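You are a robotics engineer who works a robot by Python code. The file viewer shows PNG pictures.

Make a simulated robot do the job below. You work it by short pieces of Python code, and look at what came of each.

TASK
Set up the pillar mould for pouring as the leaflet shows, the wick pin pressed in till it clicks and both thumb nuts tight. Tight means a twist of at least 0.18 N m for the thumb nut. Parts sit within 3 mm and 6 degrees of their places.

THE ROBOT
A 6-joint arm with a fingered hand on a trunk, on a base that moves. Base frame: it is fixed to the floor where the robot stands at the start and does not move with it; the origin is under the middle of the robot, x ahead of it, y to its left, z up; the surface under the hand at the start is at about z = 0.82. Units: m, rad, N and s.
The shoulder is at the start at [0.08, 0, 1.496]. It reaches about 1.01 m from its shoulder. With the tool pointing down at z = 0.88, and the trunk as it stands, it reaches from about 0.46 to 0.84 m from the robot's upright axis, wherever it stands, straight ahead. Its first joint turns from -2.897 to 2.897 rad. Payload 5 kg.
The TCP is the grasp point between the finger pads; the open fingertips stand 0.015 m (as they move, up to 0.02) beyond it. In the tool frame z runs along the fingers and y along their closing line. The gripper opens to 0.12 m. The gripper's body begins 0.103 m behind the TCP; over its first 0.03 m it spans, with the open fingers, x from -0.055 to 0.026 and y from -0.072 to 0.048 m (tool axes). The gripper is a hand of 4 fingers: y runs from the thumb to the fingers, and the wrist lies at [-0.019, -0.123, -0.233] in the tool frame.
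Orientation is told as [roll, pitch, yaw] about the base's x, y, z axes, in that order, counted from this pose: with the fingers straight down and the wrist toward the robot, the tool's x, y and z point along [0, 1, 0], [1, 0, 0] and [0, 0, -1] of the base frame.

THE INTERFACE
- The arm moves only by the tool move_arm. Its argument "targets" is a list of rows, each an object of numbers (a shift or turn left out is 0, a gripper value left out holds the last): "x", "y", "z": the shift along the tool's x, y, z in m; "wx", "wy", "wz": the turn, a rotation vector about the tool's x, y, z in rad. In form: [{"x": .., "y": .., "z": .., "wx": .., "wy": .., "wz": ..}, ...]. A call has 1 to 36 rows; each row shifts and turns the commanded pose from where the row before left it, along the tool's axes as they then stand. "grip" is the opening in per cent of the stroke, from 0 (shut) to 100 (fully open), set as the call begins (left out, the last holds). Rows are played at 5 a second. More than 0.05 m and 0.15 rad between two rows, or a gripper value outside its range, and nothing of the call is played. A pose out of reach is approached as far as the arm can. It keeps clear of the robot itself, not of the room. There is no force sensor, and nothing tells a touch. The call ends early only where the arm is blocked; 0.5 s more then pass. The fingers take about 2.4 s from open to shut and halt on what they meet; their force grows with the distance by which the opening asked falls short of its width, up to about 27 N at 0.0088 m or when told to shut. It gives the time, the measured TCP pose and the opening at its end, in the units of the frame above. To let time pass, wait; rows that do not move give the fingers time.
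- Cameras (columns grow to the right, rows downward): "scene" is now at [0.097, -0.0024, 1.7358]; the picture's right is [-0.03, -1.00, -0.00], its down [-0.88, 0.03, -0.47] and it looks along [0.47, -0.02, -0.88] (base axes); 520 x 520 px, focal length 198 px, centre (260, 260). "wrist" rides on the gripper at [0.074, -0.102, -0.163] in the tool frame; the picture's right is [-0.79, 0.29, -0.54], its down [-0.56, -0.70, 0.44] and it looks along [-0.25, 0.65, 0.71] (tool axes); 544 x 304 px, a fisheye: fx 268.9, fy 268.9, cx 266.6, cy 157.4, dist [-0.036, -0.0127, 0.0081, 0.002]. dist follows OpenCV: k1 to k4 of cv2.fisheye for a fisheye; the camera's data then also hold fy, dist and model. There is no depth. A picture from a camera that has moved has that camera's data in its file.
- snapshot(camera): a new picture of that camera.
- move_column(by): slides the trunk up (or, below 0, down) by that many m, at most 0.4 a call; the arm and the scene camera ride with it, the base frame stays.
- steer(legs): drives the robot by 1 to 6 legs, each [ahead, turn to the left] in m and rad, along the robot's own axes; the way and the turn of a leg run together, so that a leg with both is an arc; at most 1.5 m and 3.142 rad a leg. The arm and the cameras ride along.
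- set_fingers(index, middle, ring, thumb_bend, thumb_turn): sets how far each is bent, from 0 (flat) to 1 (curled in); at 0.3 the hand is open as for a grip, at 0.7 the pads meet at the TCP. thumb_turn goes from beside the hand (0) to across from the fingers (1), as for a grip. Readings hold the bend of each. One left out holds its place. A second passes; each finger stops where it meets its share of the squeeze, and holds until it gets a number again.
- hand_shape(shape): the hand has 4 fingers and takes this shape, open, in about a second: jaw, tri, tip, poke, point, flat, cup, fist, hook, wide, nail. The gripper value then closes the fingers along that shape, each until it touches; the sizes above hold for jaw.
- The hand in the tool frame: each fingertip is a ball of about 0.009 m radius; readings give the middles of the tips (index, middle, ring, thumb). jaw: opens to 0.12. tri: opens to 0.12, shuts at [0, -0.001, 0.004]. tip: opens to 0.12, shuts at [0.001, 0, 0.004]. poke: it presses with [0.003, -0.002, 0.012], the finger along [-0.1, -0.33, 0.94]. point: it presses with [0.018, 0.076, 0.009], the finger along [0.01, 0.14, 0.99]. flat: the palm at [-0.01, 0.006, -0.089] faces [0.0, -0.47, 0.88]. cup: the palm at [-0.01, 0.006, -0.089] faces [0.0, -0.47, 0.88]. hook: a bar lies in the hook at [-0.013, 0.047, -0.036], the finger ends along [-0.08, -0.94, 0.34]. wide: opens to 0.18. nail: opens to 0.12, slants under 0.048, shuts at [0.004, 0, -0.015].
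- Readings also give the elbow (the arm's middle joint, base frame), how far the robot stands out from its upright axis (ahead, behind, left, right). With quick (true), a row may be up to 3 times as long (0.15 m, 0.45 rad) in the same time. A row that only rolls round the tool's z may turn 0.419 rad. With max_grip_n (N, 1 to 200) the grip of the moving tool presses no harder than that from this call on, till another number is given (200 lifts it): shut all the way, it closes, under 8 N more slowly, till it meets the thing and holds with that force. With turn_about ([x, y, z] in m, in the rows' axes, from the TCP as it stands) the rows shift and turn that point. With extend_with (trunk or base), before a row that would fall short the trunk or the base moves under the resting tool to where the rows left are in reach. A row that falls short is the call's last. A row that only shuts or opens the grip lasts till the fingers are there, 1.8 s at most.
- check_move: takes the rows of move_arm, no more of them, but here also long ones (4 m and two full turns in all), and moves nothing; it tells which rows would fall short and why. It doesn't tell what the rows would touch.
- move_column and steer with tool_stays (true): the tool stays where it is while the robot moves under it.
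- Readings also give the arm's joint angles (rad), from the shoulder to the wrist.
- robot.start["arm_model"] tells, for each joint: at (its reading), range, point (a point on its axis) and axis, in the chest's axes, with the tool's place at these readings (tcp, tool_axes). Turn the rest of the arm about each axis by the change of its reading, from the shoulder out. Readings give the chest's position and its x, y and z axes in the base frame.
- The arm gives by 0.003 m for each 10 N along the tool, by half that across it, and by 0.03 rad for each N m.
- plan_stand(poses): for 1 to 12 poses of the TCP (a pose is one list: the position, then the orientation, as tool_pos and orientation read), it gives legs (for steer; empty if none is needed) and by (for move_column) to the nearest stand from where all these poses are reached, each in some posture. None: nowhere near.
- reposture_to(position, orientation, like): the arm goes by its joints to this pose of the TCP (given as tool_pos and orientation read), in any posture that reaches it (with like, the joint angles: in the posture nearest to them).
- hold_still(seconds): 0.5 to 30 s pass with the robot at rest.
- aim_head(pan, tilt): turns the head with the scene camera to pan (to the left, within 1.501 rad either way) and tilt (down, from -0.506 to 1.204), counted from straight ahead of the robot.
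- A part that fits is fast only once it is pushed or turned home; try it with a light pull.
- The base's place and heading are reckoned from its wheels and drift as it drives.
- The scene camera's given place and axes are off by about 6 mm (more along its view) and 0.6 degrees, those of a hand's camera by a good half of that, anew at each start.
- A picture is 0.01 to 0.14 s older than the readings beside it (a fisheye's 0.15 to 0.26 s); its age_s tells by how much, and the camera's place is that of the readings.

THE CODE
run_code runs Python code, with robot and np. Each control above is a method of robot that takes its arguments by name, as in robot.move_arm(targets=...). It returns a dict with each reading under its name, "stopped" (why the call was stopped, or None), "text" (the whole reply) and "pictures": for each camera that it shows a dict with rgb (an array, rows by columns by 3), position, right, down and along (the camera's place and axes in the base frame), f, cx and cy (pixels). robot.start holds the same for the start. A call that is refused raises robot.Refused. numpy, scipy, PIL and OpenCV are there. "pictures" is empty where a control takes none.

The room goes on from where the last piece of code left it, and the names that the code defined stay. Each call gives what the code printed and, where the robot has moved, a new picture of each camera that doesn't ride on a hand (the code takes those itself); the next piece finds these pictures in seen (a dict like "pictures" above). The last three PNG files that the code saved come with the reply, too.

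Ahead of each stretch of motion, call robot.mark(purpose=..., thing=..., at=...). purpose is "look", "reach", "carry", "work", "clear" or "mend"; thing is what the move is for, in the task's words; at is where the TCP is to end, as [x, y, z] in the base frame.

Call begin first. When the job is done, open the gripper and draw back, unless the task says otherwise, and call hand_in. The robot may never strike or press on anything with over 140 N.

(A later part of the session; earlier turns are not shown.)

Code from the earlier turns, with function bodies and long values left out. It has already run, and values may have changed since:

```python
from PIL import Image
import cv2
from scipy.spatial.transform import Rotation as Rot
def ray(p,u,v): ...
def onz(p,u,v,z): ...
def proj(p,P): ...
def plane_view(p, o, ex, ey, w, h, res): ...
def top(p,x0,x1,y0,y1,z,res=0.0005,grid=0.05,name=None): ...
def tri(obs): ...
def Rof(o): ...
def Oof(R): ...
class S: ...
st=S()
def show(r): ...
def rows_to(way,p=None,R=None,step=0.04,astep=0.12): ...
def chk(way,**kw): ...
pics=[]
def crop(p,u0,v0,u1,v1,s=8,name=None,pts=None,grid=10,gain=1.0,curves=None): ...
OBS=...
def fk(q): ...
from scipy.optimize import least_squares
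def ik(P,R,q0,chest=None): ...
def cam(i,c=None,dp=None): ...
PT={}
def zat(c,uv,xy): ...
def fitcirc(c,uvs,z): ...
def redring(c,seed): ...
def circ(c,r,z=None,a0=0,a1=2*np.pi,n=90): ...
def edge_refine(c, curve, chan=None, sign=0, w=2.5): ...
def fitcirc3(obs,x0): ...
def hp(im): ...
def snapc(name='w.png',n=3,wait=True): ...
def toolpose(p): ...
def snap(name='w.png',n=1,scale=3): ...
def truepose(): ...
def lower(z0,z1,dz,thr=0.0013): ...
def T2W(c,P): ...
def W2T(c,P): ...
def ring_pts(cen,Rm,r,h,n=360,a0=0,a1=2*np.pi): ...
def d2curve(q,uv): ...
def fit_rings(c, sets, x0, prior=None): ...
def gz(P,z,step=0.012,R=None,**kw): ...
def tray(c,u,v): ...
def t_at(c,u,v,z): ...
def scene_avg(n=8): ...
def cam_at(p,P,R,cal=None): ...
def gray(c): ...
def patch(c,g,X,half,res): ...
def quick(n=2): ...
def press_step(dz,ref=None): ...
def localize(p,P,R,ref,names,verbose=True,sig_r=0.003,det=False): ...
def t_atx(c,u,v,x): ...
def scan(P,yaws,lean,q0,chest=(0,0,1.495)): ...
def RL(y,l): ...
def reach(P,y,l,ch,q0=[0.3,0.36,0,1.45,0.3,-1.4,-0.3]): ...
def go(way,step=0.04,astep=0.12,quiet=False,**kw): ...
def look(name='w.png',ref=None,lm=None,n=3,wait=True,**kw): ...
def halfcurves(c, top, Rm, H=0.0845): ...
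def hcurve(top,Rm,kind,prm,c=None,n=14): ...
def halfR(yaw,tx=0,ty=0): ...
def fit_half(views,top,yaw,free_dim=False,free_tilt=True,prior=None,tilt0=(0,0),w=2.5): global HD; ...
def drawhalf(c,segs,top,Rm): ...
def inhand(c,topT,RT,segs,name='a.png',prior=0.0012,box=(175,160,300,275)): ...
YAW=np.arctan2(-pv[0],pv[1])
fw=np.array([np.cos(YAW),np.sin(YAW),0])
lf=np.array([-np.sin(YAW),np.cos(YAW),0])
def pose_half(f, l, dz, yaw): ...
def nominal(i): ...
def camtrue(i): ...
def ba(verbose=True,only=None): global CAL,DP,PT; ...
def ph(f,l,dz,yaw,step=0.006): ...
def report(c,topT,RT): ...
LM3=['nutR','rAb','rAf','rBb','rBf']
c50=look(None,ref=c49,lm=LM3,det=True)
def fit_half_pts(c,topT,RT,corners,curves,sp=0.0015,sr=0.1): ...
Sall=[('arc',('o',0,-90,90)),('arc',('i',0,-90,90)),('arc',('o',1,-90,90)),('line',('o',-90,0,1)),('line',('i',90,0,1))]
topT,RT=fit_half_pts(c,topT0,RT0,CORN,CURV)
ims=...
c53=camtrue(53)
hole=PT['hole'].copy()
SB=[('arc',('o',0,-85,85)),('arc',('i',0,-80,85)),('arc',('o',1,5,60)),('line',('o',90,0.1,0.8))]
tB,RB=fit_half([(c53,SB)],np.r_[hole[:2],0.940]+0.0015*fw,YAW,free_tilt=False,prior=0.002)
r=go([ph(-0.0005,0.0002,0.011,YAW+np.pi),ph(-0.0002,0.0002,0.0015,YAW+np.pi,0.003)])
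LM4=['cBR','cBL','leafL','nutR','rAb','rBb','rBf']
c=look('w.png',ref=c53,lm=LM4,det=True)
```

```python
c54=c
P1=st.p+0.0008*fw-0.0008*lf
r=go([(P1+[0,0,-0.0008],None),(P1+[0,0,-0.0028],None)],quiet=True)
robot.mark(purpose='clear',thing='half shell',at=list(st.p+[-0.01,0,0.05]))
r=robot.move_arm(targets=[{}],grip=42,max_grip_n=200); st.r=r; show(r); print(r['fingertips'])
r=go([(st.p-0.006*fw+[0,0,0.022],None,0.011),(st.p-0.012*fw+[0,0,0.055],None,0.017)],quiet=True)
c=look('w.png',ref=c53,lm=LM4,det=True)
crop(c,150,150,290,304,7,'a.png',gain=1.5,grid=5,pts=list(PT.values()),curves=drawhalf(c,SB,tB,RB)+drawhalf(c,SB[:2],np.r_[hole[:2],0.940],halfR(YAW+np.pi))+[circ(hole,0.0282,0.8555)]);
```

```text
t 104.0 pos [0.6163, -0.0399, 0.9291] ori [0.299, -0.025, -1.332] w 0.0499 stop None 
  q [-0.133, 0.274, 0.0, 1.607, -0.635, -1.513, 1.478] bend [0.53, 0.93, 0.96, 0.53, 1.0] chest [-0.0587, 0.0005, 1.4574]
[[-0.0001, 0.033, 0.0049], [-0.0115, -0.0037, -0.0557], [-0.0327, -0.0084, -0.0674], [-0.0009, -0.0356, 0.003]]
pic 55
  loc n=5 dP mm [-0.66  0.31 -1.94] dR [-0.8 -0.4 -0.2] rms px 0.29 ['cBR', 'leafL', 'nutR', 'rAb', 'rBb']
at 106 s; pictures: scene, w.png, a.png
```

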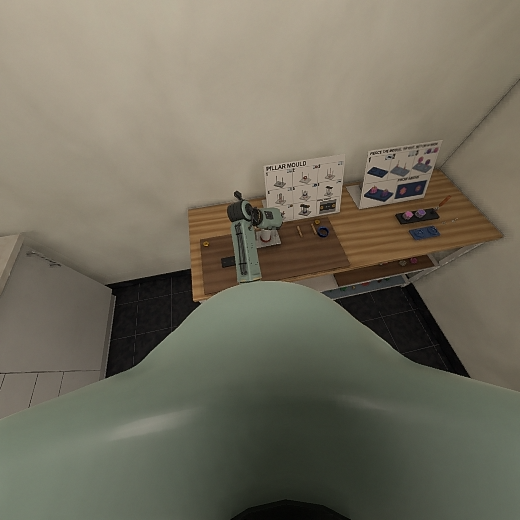

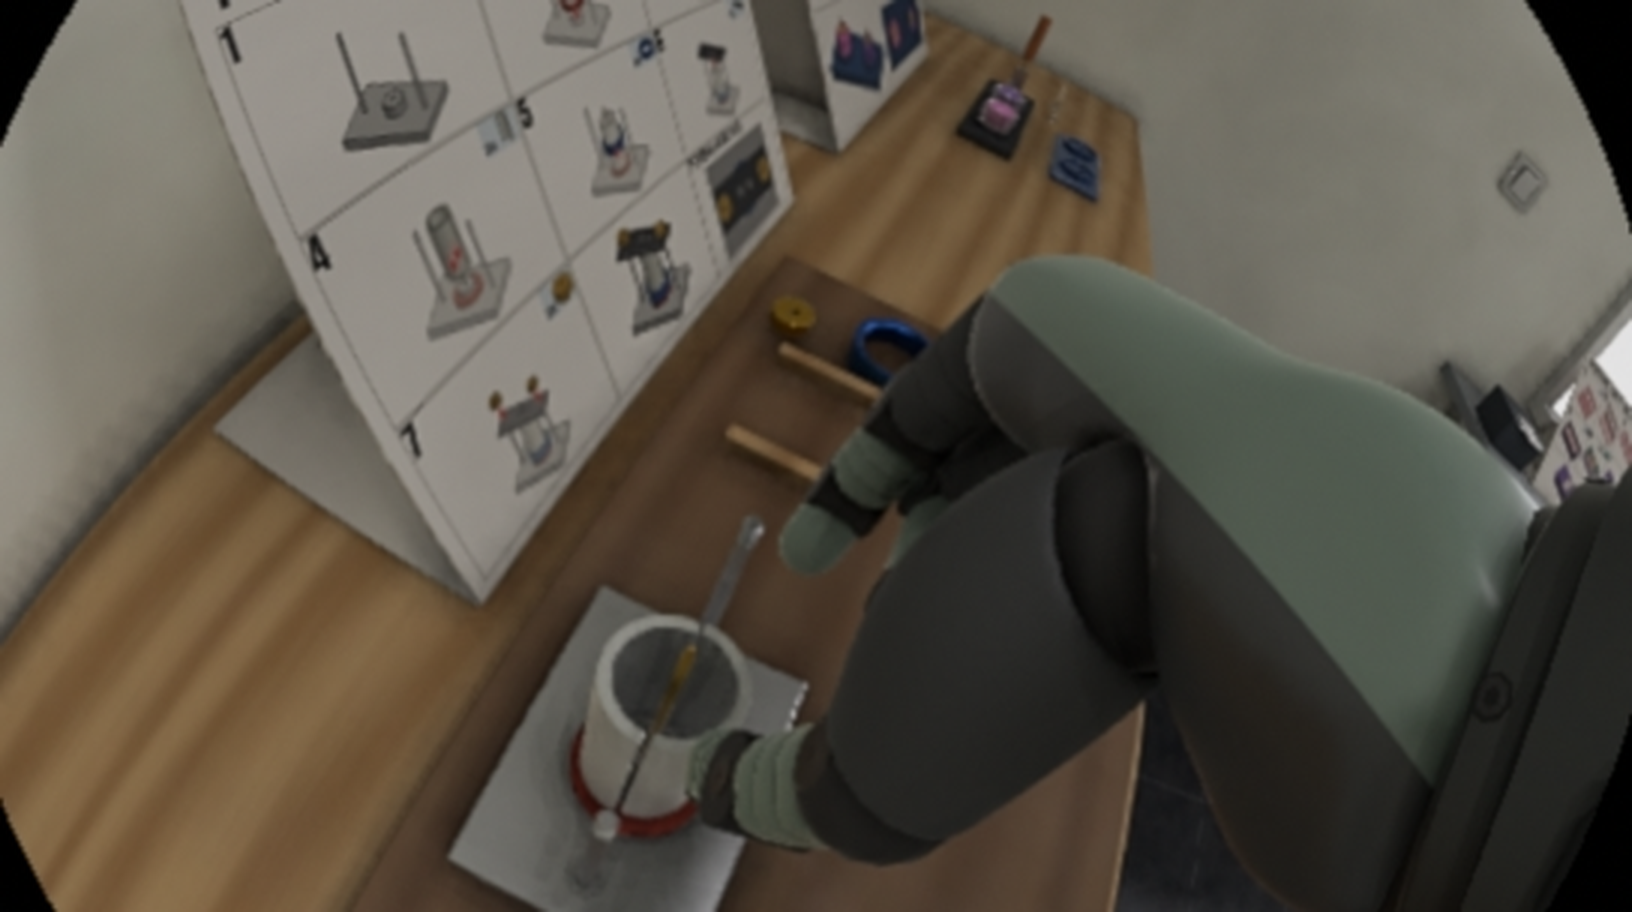

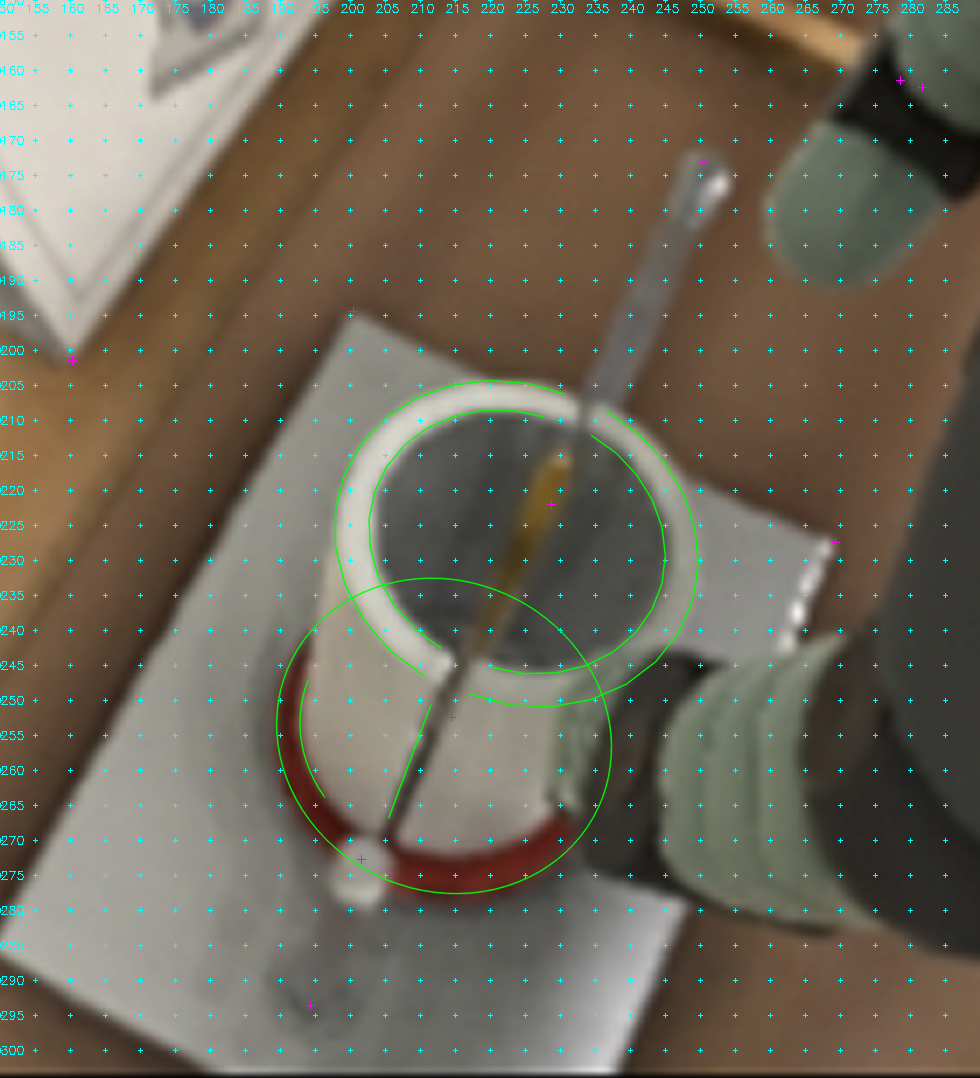

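```python
c55=c; c49=camtrue(49); C2=camtrue(2); c45=camtrue(45)
def fit_circles(items,x0,fixed=(),it_n=3,thr=2.0,w=2.5):
    # items: (cam, fn(x)->3D curve, chan)
    x=np.array(x0,float)
    for it in range(it_n):
        ob=[]
        for c,fn,ch in items:
            uv,sg=edge_refine(c,fn(x),chan=ch,w=w if it==0 else 1.5); ob.append((c,fn,uv,sg>thr))
        def f(x):
            res=[]
            for c,fn,uv,ok in ob:
                q=proj(c,fn(x)); t=np.gradient(q,axis=0); t/=np.linalg.norm(t,axis=1)[:,None]
                res.append((((uv-q)*np.stack([t[:,1],-t[:,0]],1)).sum(1)/0.4)[ok])
            return np.concatenate(res+[(x-x0)/np.array([1e-6 if i in fixed else 0.01 for i in range(len(x))])])
        s=least_squares(f,x,loss='soft_l1',x_scale=1e-3); x=s.x
    print(np.round(x,4),'rms %.2f'%(np.std(s.fun)*0.4),len(s.fun)); return x
def azi(c,P): d=c['position']-np.asarray(P); return np.arctan2(d[1],d[0])
cc0=[0.655,-0.3455,0.851]
items=[]
for k in (c49,C2,c50):
    a=azi(k,cc0); BL=[-0.5,0,0.5]
    items.append((k,lambda x,a=a:circ([x[0],x[1],x[2]],x[3],None,a+1.5,a+2*np.pi-1.5,24),BL))
    items.append((k,lambda x,a=a:circ([x[0],x[1],x[2]-0.002],x[4],None,a+2.2,a+2*np.pi-2.2,14),[0,0.3,0.7]))
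    items.append((k,lambda x,a=a:circ([x[0],x[1],x[2]-0.002],x[4],None,a-1.0,a+1.0,14),BL))
    items.append((k,lambda x,a=a:circ([x[0],x[1],x[2]],x[3],None,a-0.9,a+0.9,14),[0,0.3,0.7]))
xc=fit_circles(items,cc0+[0.0297,0.023])
cv=[circ(xc[:3],xc[3]),circ([xc[0],xc[1],xc[2]-0.002],xc[4]),circ([xc[0],xc[1],0.8335],xc[3]),circ([xc[0],xc[1],0.8335],xc[4])]
u,v=proj(c50,xc[:3]).astype(int)
a=crop(c50,u-32,v-26,u+32,v+32,11,gain=2.5,grid=0,curves=cv); b=crop(c50,u-32,v-26,u+32,v+32,11,gain=2.5,grid=0)
Image.fromarray(np.hstack([a,b])).save('a.png')
ch=[-0.058,0,1.4564]
print([(y,reach([xc[0],xc[1],0.849],y,0,ch)) for y in (0.2,0,-0.2,-0.4,-0.6,-0.8)])
```

```text
[ 0.6554 -0.345   0.8513  0.0289  0.0229] rms 0.22 203
[(0.2, 'ok0.37/j3'), (0, 'ok0.64/j3'), (-0.2, 'ok0.77/j3'), (-0.4, 'ok0.85/j3'), (-0.6, 'ok0.88/j3'), (-0.8, 'ok0.87/j3')]
at 106 s; pictures: a.png
```

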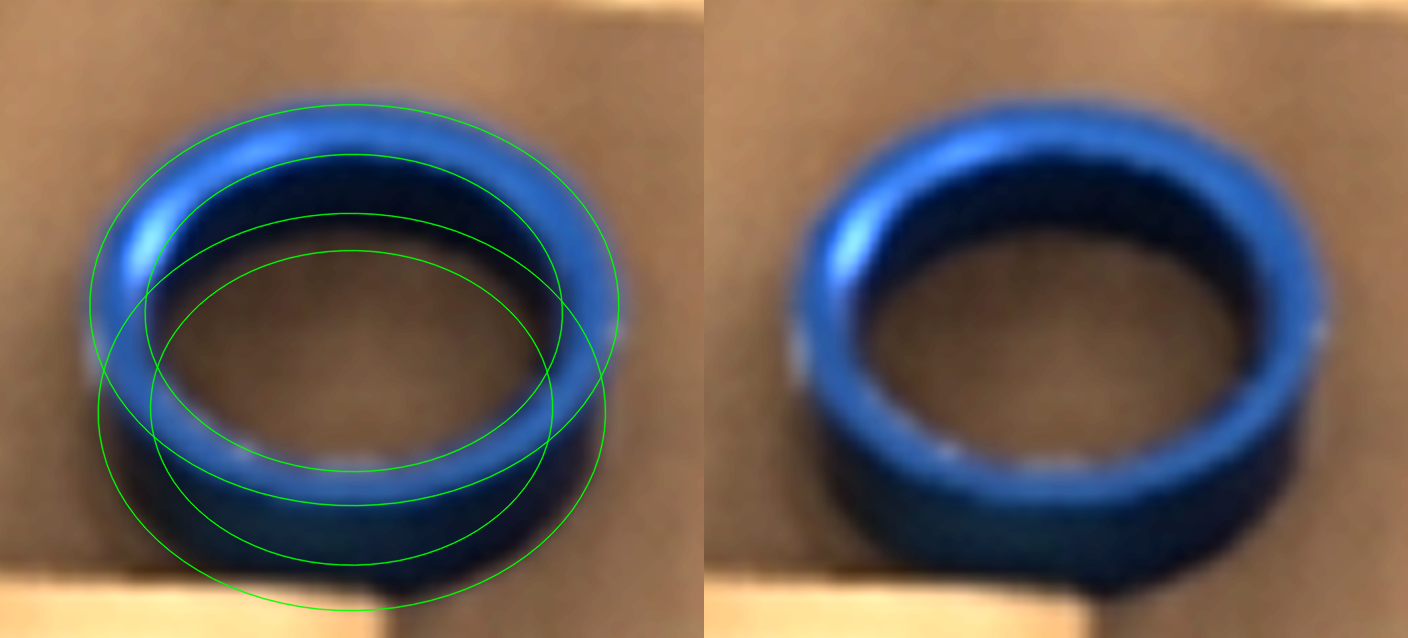

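```python
Rc=Rof([0,0,-0.3]); Pc=np.array([xc[0],xc[1],0.8488])+0.001*Rc[:,1]
robot.mark(purpose='reach',thing='blue collar',at=list(Pc))
r=go([([0.60,-0.10,0.99],RL(-1.15,0.22))],quiet=True)
r=robot.hand_shape(shape='tri'); st.r=r
r=go([([0.635,-0.27,0.94],RL(-0.6,0.05)),(Pc+[0,0,0.028],Rc,0.03)],grip=62)
c=look('w.png',ref=c49,lm=LM3,det=True)
crop(c,170,120,320,290,6,'a.png',gain=1.8,grid=10,curves=cv,pts=[PT[k] for k in LM3]+[T2W(c,t) for t in c['tips']]); print(st.r['fingertips'])
```

```text
t 110.3 pos [0.6543, -0.3452, 0.8769] ori [-0.003, 0.004, -0.302] w 0.0748 stop None 
  q [0.571, 0.616, 0.0, 0.96, 0.192, -0.96, -0.328] bend [0.45, 0.46, 0.95, 0.45, 0.99] chest [-0.0588, 0.001, 1.4574]
  err mm [-2.   0.1  0.1] ang [-0.002  0.005 -0.002]
pic 56
  loc n=4 dP mm [-1.5  -0.76  0.65] dR [ 2.2  1.1 -0.2] rms px 0.25 ['nutR', 'rAb', 'rBb', 'rBf']
[[0.0103, 0.0465, 0.0048], [-0.0108, 0.0462, 0.004], [-0.0325, -0.0074, -0.0656], [0.0001, -0.048, 0.0034]]
at 111 s; pictures: scene, w.png, a.png
```

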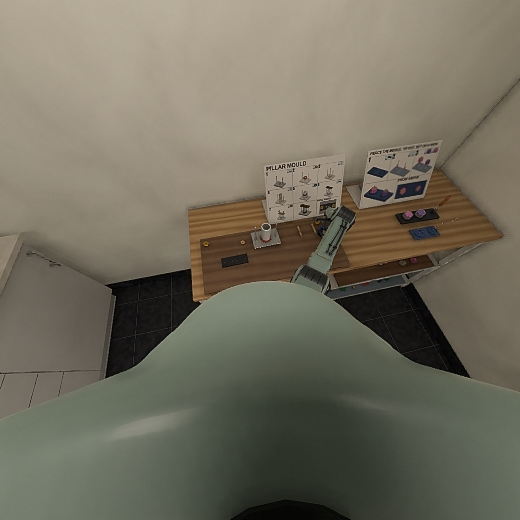

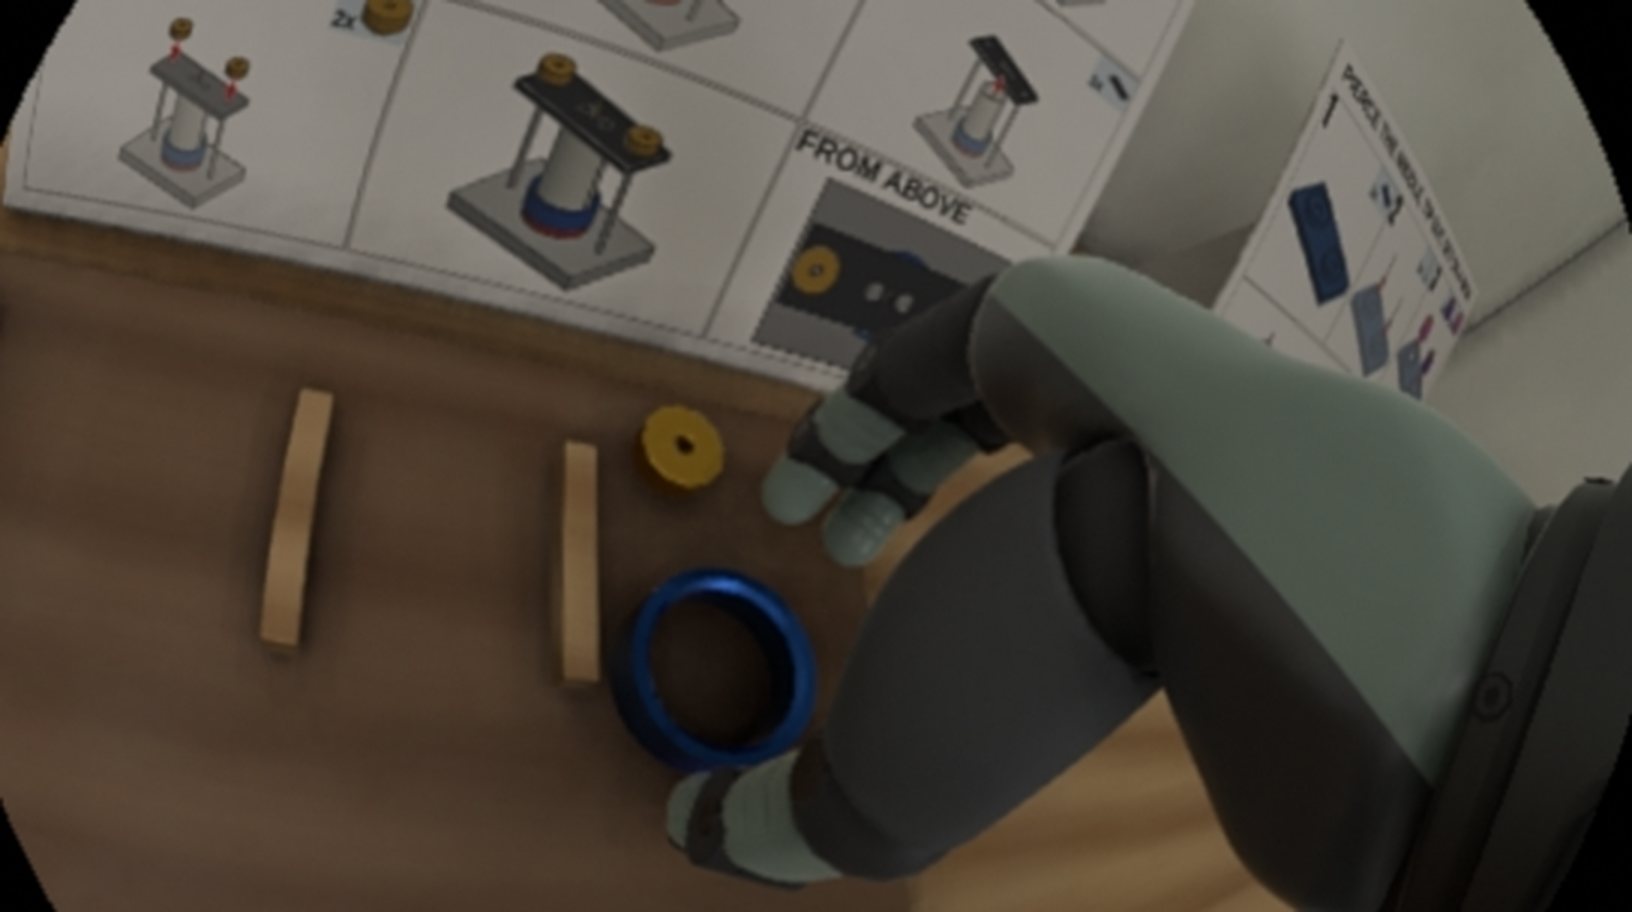

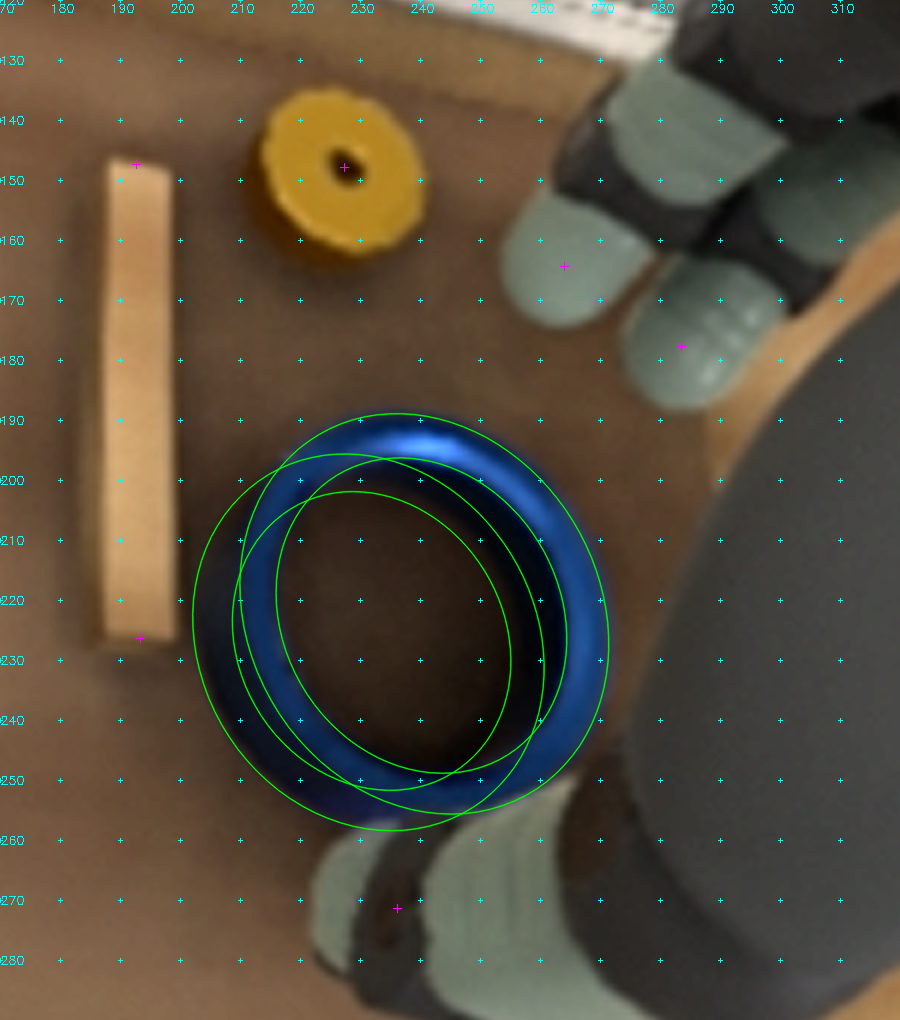

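```python
c56=c; off=c['tool_pos']-st.p
Pc[2]=0.8492
r=go([(Pc+[0,0,0.01]-off,None,0.018),(Pc-off,None,0.005)],quiet=True)
r=robot.move_arm(targets=[{}],grip=0,max_grip_n=8); st.r=r; show(r); print(r['fingertips'])
ca=look(None,ref=c56,lm=LM3,wait=False)
robot.mark(purpose='carry',thing='blue collar',at=[hole[0],hole[1],0.895])
r=go([(st.p+[0,0,0.008],None,0.004),(st.p+[-0.003,0.003,0.045],None,0.014)]);print(r['fingertips'])
c=look('w.png')
colT0=W2T(ca,xc[:3]); 
def colcurves(c,T,nT):
    cen=T2W(c,T); n=c['tool_R']@nT; rv=np.cross([0,0,1],n); Rm=Rot.from_rotvec(rv).as_matrix()
    return [ring_pts(cen,Rm,r,h) for r,h in ((xc[3],0),(xc[4],-0.002),(xc[3],-0.016))]
ims=[crop(k,205,160,305,270,7,gain=2.0,grid=5,curves=colcurves(k,colT0,np.array([0,0,-1.]))) for k in (ca,c)]
Image.fromarray(np.hstack(ims)).save('a.png'); print(colT0)
```

```text
t 113.5 pos [0.6549, -0.3438, 0.8474] ori [-0.003, 0.002, -0.302] w 0.0511 stop None 
  q [0.567, 0.63, 0.0, 0.848, 0.206, -0.862, -0.349] bend [0.54, 0.53, 0.96, 0.52, 1.0] chest [-0.0584, 0.0001, 1.4574]
[[0.011, 0.0319, 0.0055], [-0.0114, 0.0338, 0.0054], [-0.0332, -0.0086, -0.0668], [0.0003, -0.0383, 0.0025]]
pic 57
  loc n=5 dP mm [-2.6  -0.12 -0.13] dR [ 1.4 -0.7 -0.9] rms px 0.28 
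t 115.0 pos [0.6522, -0.3406, 0.893] ori [-0.003, 0.002, -0.304] w 0.0496 stop None 
  q [0.565, 0.595, 0.0, 1.044, 0.182, -1.019, -0.309] bend [0.54, 0.54, 1.0, 0.53, 1.0] chest [-0.0586, 0.0003, 1.4574]
  err mm [-2.6  0.9 -0.5] ang [-0.002  0.003 -0.004]
[[0.0109, 0.0321, 0.0053], [-0.011, 0.0327, 0.0053], [-0.0323, -0.0051, -0.0778], [-0.0001, -0.0373, 0.0035]]
pic 58
[-0.00029001  0.00023951 -0.00292542]
at 115 s; pictures: scene, w.png, a.png
```

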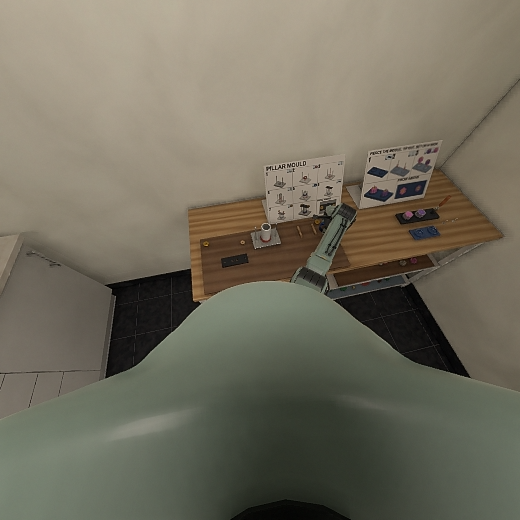

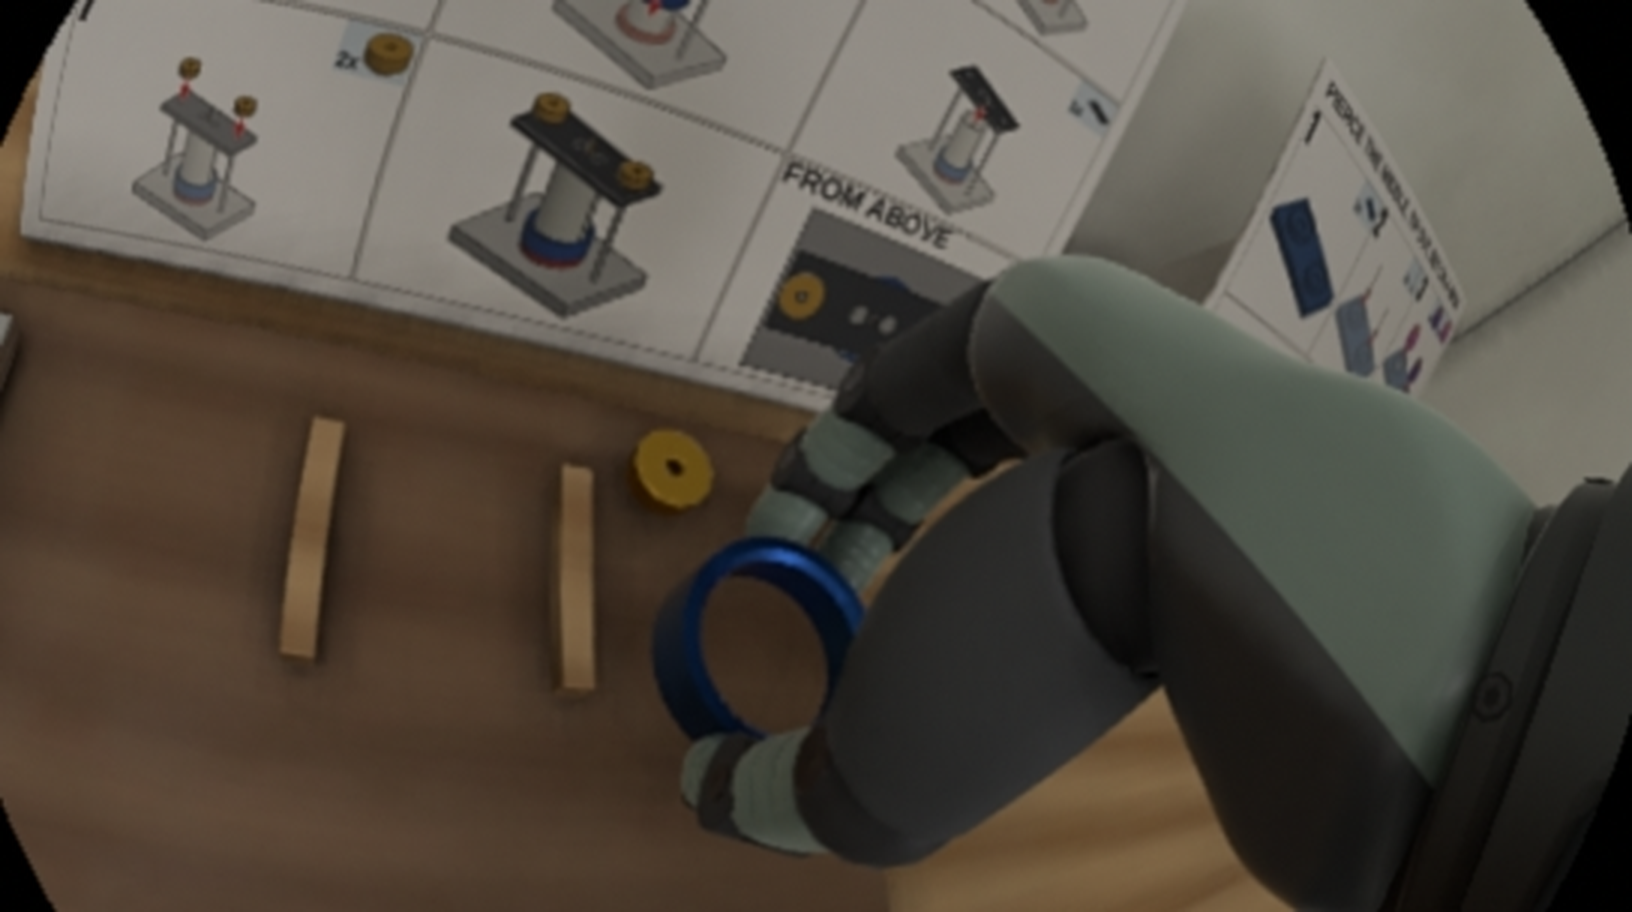

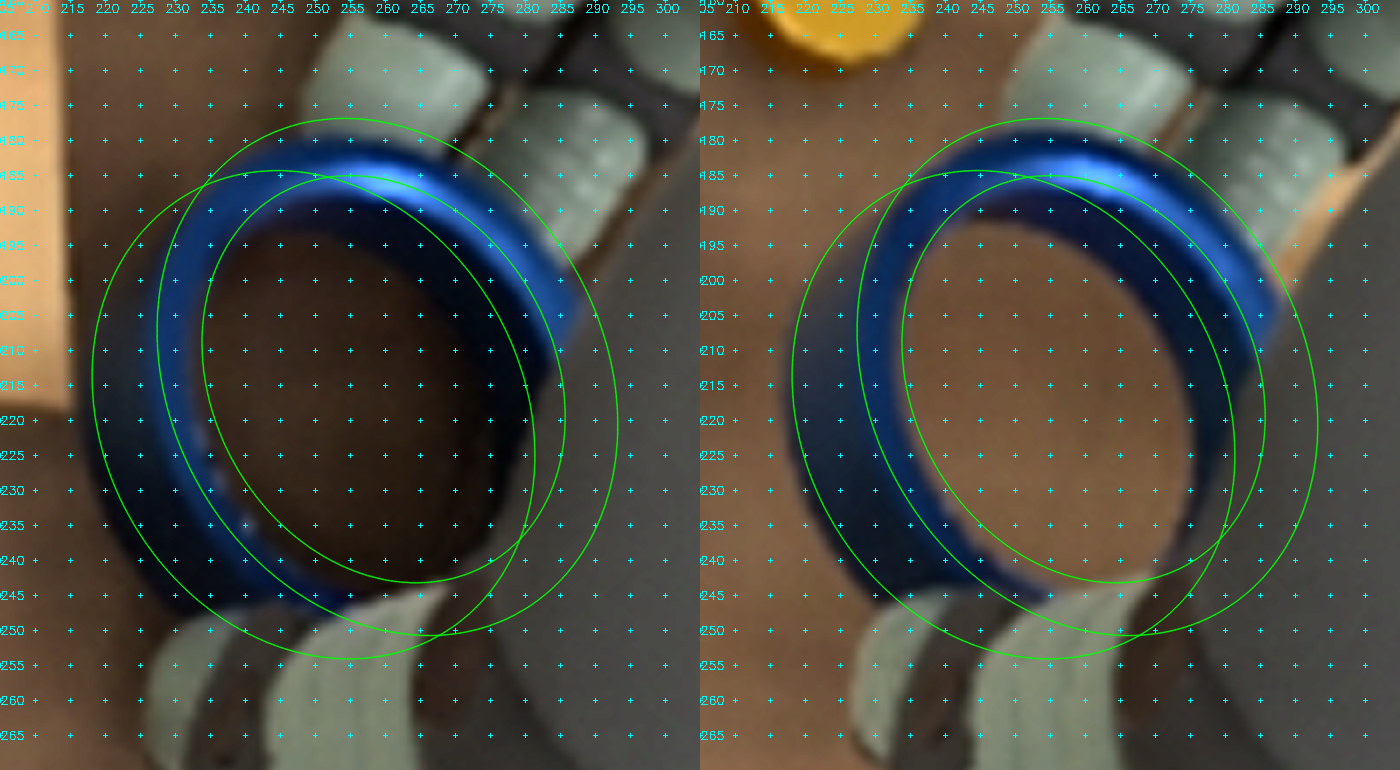

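```python
import inspect
print(st.p, Oof(st.R)); print(st.r['text'])
print(xc, colT0)
```

```text
[ 0.6548182  -0.34151323  0.89354661] [ 0.   0.  -0.3]
t: 115.5
tool_pos: [0.6523, -0.3407, 0.8929]
orientation: [-0.003, 0.002, -0.302]
width: 0.0496
shape: tri
bend: [0.54, 0.54, 1.0, 0.53, 1.0]
fingertips: [[0.0109, 0.0321, 0.0053], [-0.011, 0.0327, 0.0053], [-0.0323, -0.0051, -0.0778], [-0.0001, -0.0373, 0.0035]]
joint angles: [0.565, 0.595, 0.0, 1.042, 0.183, -1.019, -0.309]
elbow: [0.2429, -0.139, 1.1408]
trunk travel left (down, up): [-0.735, 0.105]
robot x, y, heading: [-0.0591, -0.0007, 0.004]
stands out: [0.784, 0.296, 0.338, 0.407]
chest position: [-0.0585, 0.0002, 1.4574]
chest axes: [[1.0, 0.0009, 0.0], [-0.0009, 1.0, 0.0001], [0.0, -0.0001, 1.0]]
head pan, tilt: [-0.033, 1.084]
[ 0.65536134 -0.3449806   0.85134487  0.02889558  0.02289262] [-0.00029001  0.00023951 -0.00292542]
at 115 s; pictures: none, as the robot has not moved
```

```python
print(len(pics))
Image.fromarray(cv2.resize(c['rgb'],None,fx=2,fy=2,interpolation=cv2.INTER_CUBIC)).save('full.png')
q=proj(c,T2W(c,colT0)); print(q)
u,v=int(q[0]),int(q[1])
crop(c,u-60,v-55,u+60,v+55,8,'a.png',grid=10,gain=1.6);
crop(c,u-60,v-55,u+60,v+55,8,'b.png',grid=10,gain=1.6,curves=colcurves(c,colT0,np.array([0,0,-1.])));
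```

```text
59
[262.60673882 212.69081969]
at 115 s; pictures: full.png, a.png, b.png
```

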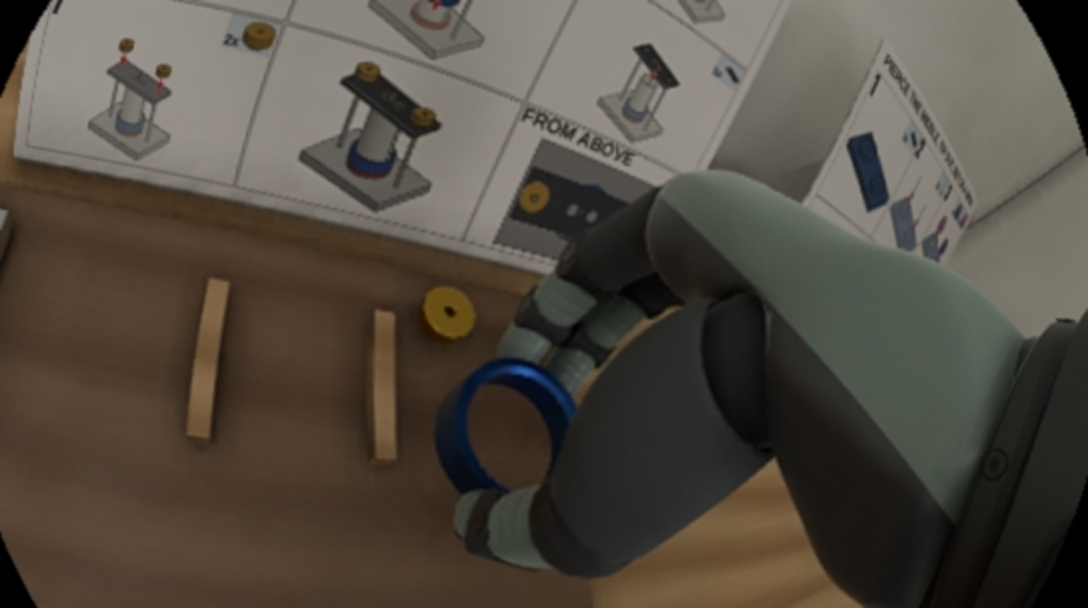

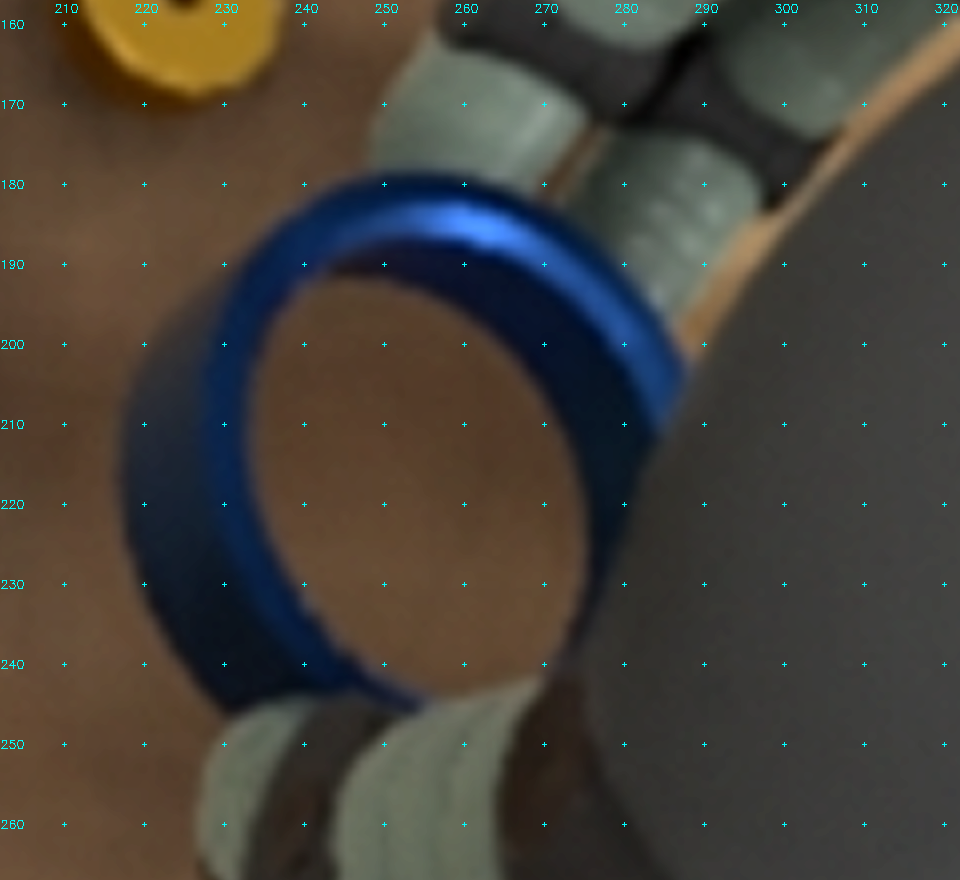

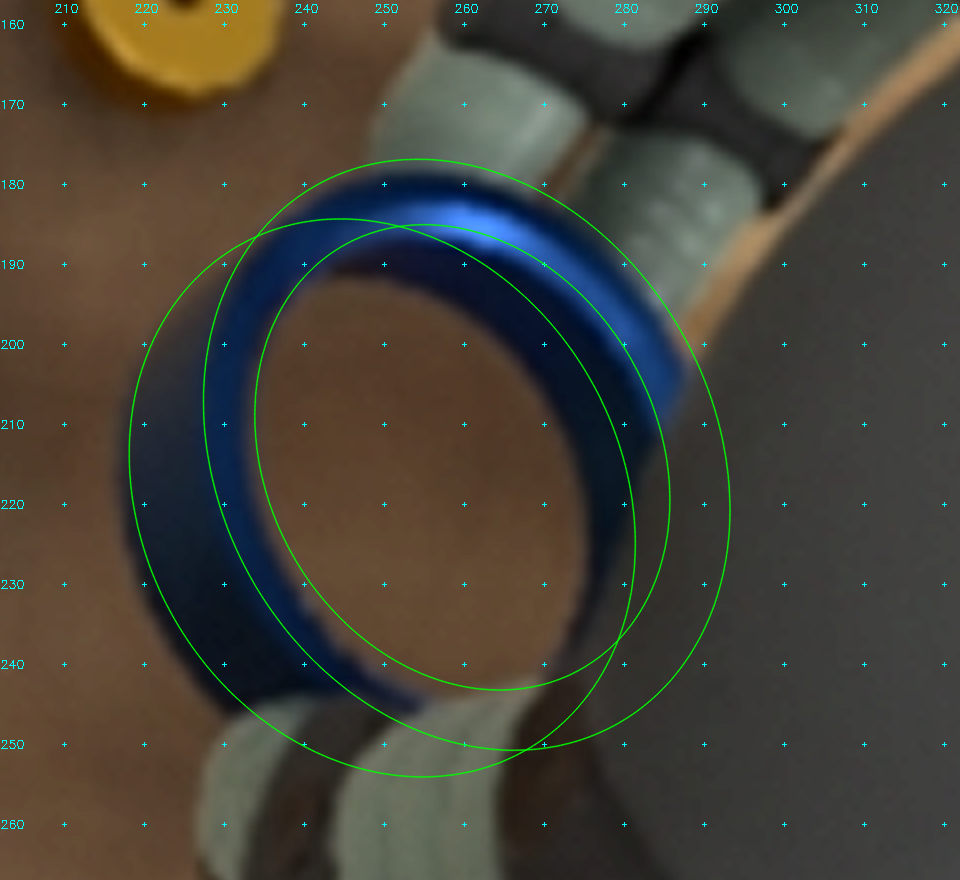

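```python
Ro,Ri=xc[3],xc[4]
sets=[(Ro,0,np.array([(240,183.3),(250,179),(260,179),(270,182.8),(280,191.5),(287,201.5),(227.7,205),(229,220)])),
(Ri,-0.002,np.array([(233,205),(233.3,215),(236,226),(240,233.5),(246,240),(254,244),(240,193.8)])),
(Ro,-0.016,np.array([(217,215),(218,225),(222,235),(229,245),(219,203)])),
(Ri,-0.014,np.array([(246,191.5),(255,193.2),(263,198),(270,206),(274.3,216),(275.5,226),(274,236)]))]
cen,Rm=fit_rings(c,sets,np.r_[T2W(c,colT0),0,0])
print(W2T(c,cen),Rot.from_matrix(Rm).as_rotvec())
cen2,Rm2=fit_rings(c,sets,np.r_[T2W(c,colT0),0,0],prior=lambda x,Rm:np.r_[x[3:]/0.02,(W2T(c,x[:3])[2]-colT0[2])/0.001])
print(W2T(c,cen2),Rot.from_matrix(Rm2).as_rotvec())
crop(c,u-60,v-55,u+60,v+55,8,'b.png',grid=10,gain=1.6,curves=[ring_pts(cen2,Rm2,r,h) for r,h,_ in sets]);
```

```text
rms 0.3828621012151148 sd [0.0006 0.0006 0.0013 0.0122 0.0135]
[-0.0003486  -0.00247611 -0.00365822] [ 0.03616286 -0.03093716  0.        ]
rms 0.4071933457542841 sd [0.0004 0.0004 0.0008 0.0111 0.0122]
[-0.00041691 -0.00215262 -0.00320457] [ 0.02703462 -0.02551525  0.        ]
at 115 s; pictures: b.png
```

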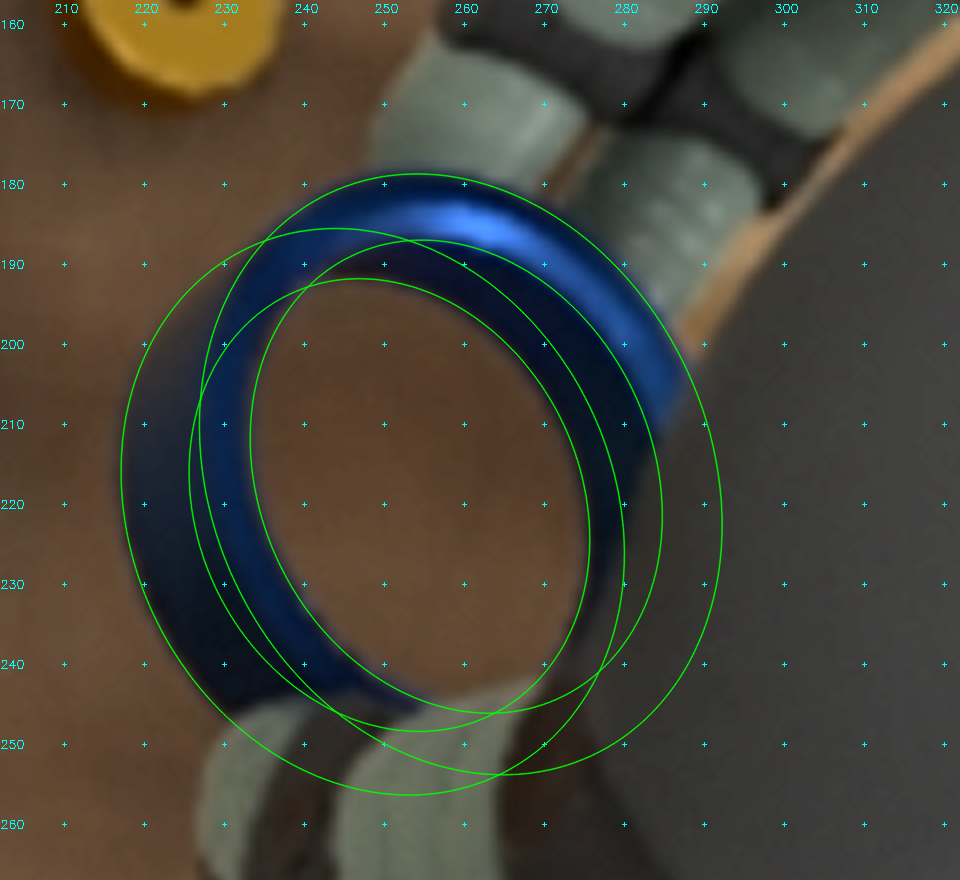

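```python
colT=np.array([-0.0003,-0.0020,-0.0031])
Rm_=Rof([0,0,YAW])
tube=hole+0.001*fw; tube[2]=0.940
tgt=np.r_[tube[:2],0.990]-np.r_[(Rm_@colT)[:2],0]
print(tgt,off)
robot.mark(purpose='carry',thing='blue collar',at=[float(tgt[0]),float(tgt[1]),0.895])
r=go([((0.65,-0.29,0.955),Rof([0,0,-0.2])),((0.64,-0.19,0.993),Rof([0,0,0.0])),(tgt,Rm_)],step=0.035,astep=0.1)
c=look('w.png')
Image.fromarray(cv2.resize(c['rgb'],None,fx=2,fy=2,interpolation=cv2.INTER_CUBIC)).save('full.png')
nT=np.array([0,0,-1.])
crop(c,170,150,320,290,7,'a.png',grid=10,gain=1.3,curves=[circ(tube,0.0224),circ(tube,0.0181)],pts=[PT['pLt'],PT['pRt'],np.r_[hole[:2],0.965]]);
```

```text
[ 0.62629756 -0.03655183  0.99      ] [-0.00150152 -0.0007629   0.00065339]
t 118.3 pos [0.6252, -0.0358, 0.9888] ori [0.0, 0.011, 0.198] w 0.0494 stop None 
  q [0.161, 0.361, 0.0, 1.723, 0.211, -1.482, -0.311] bend [0.54, 0.54, 1.0, 0.53, 1.0] chest [-0.0584, 0.0007, 1.4574]
  err mm [-1.1  0.8 -1.2] ang [-0.002  0.011 -0.   ]
pic 59
at 119 s; pictures: scene, w.png, full.png, a.png
```

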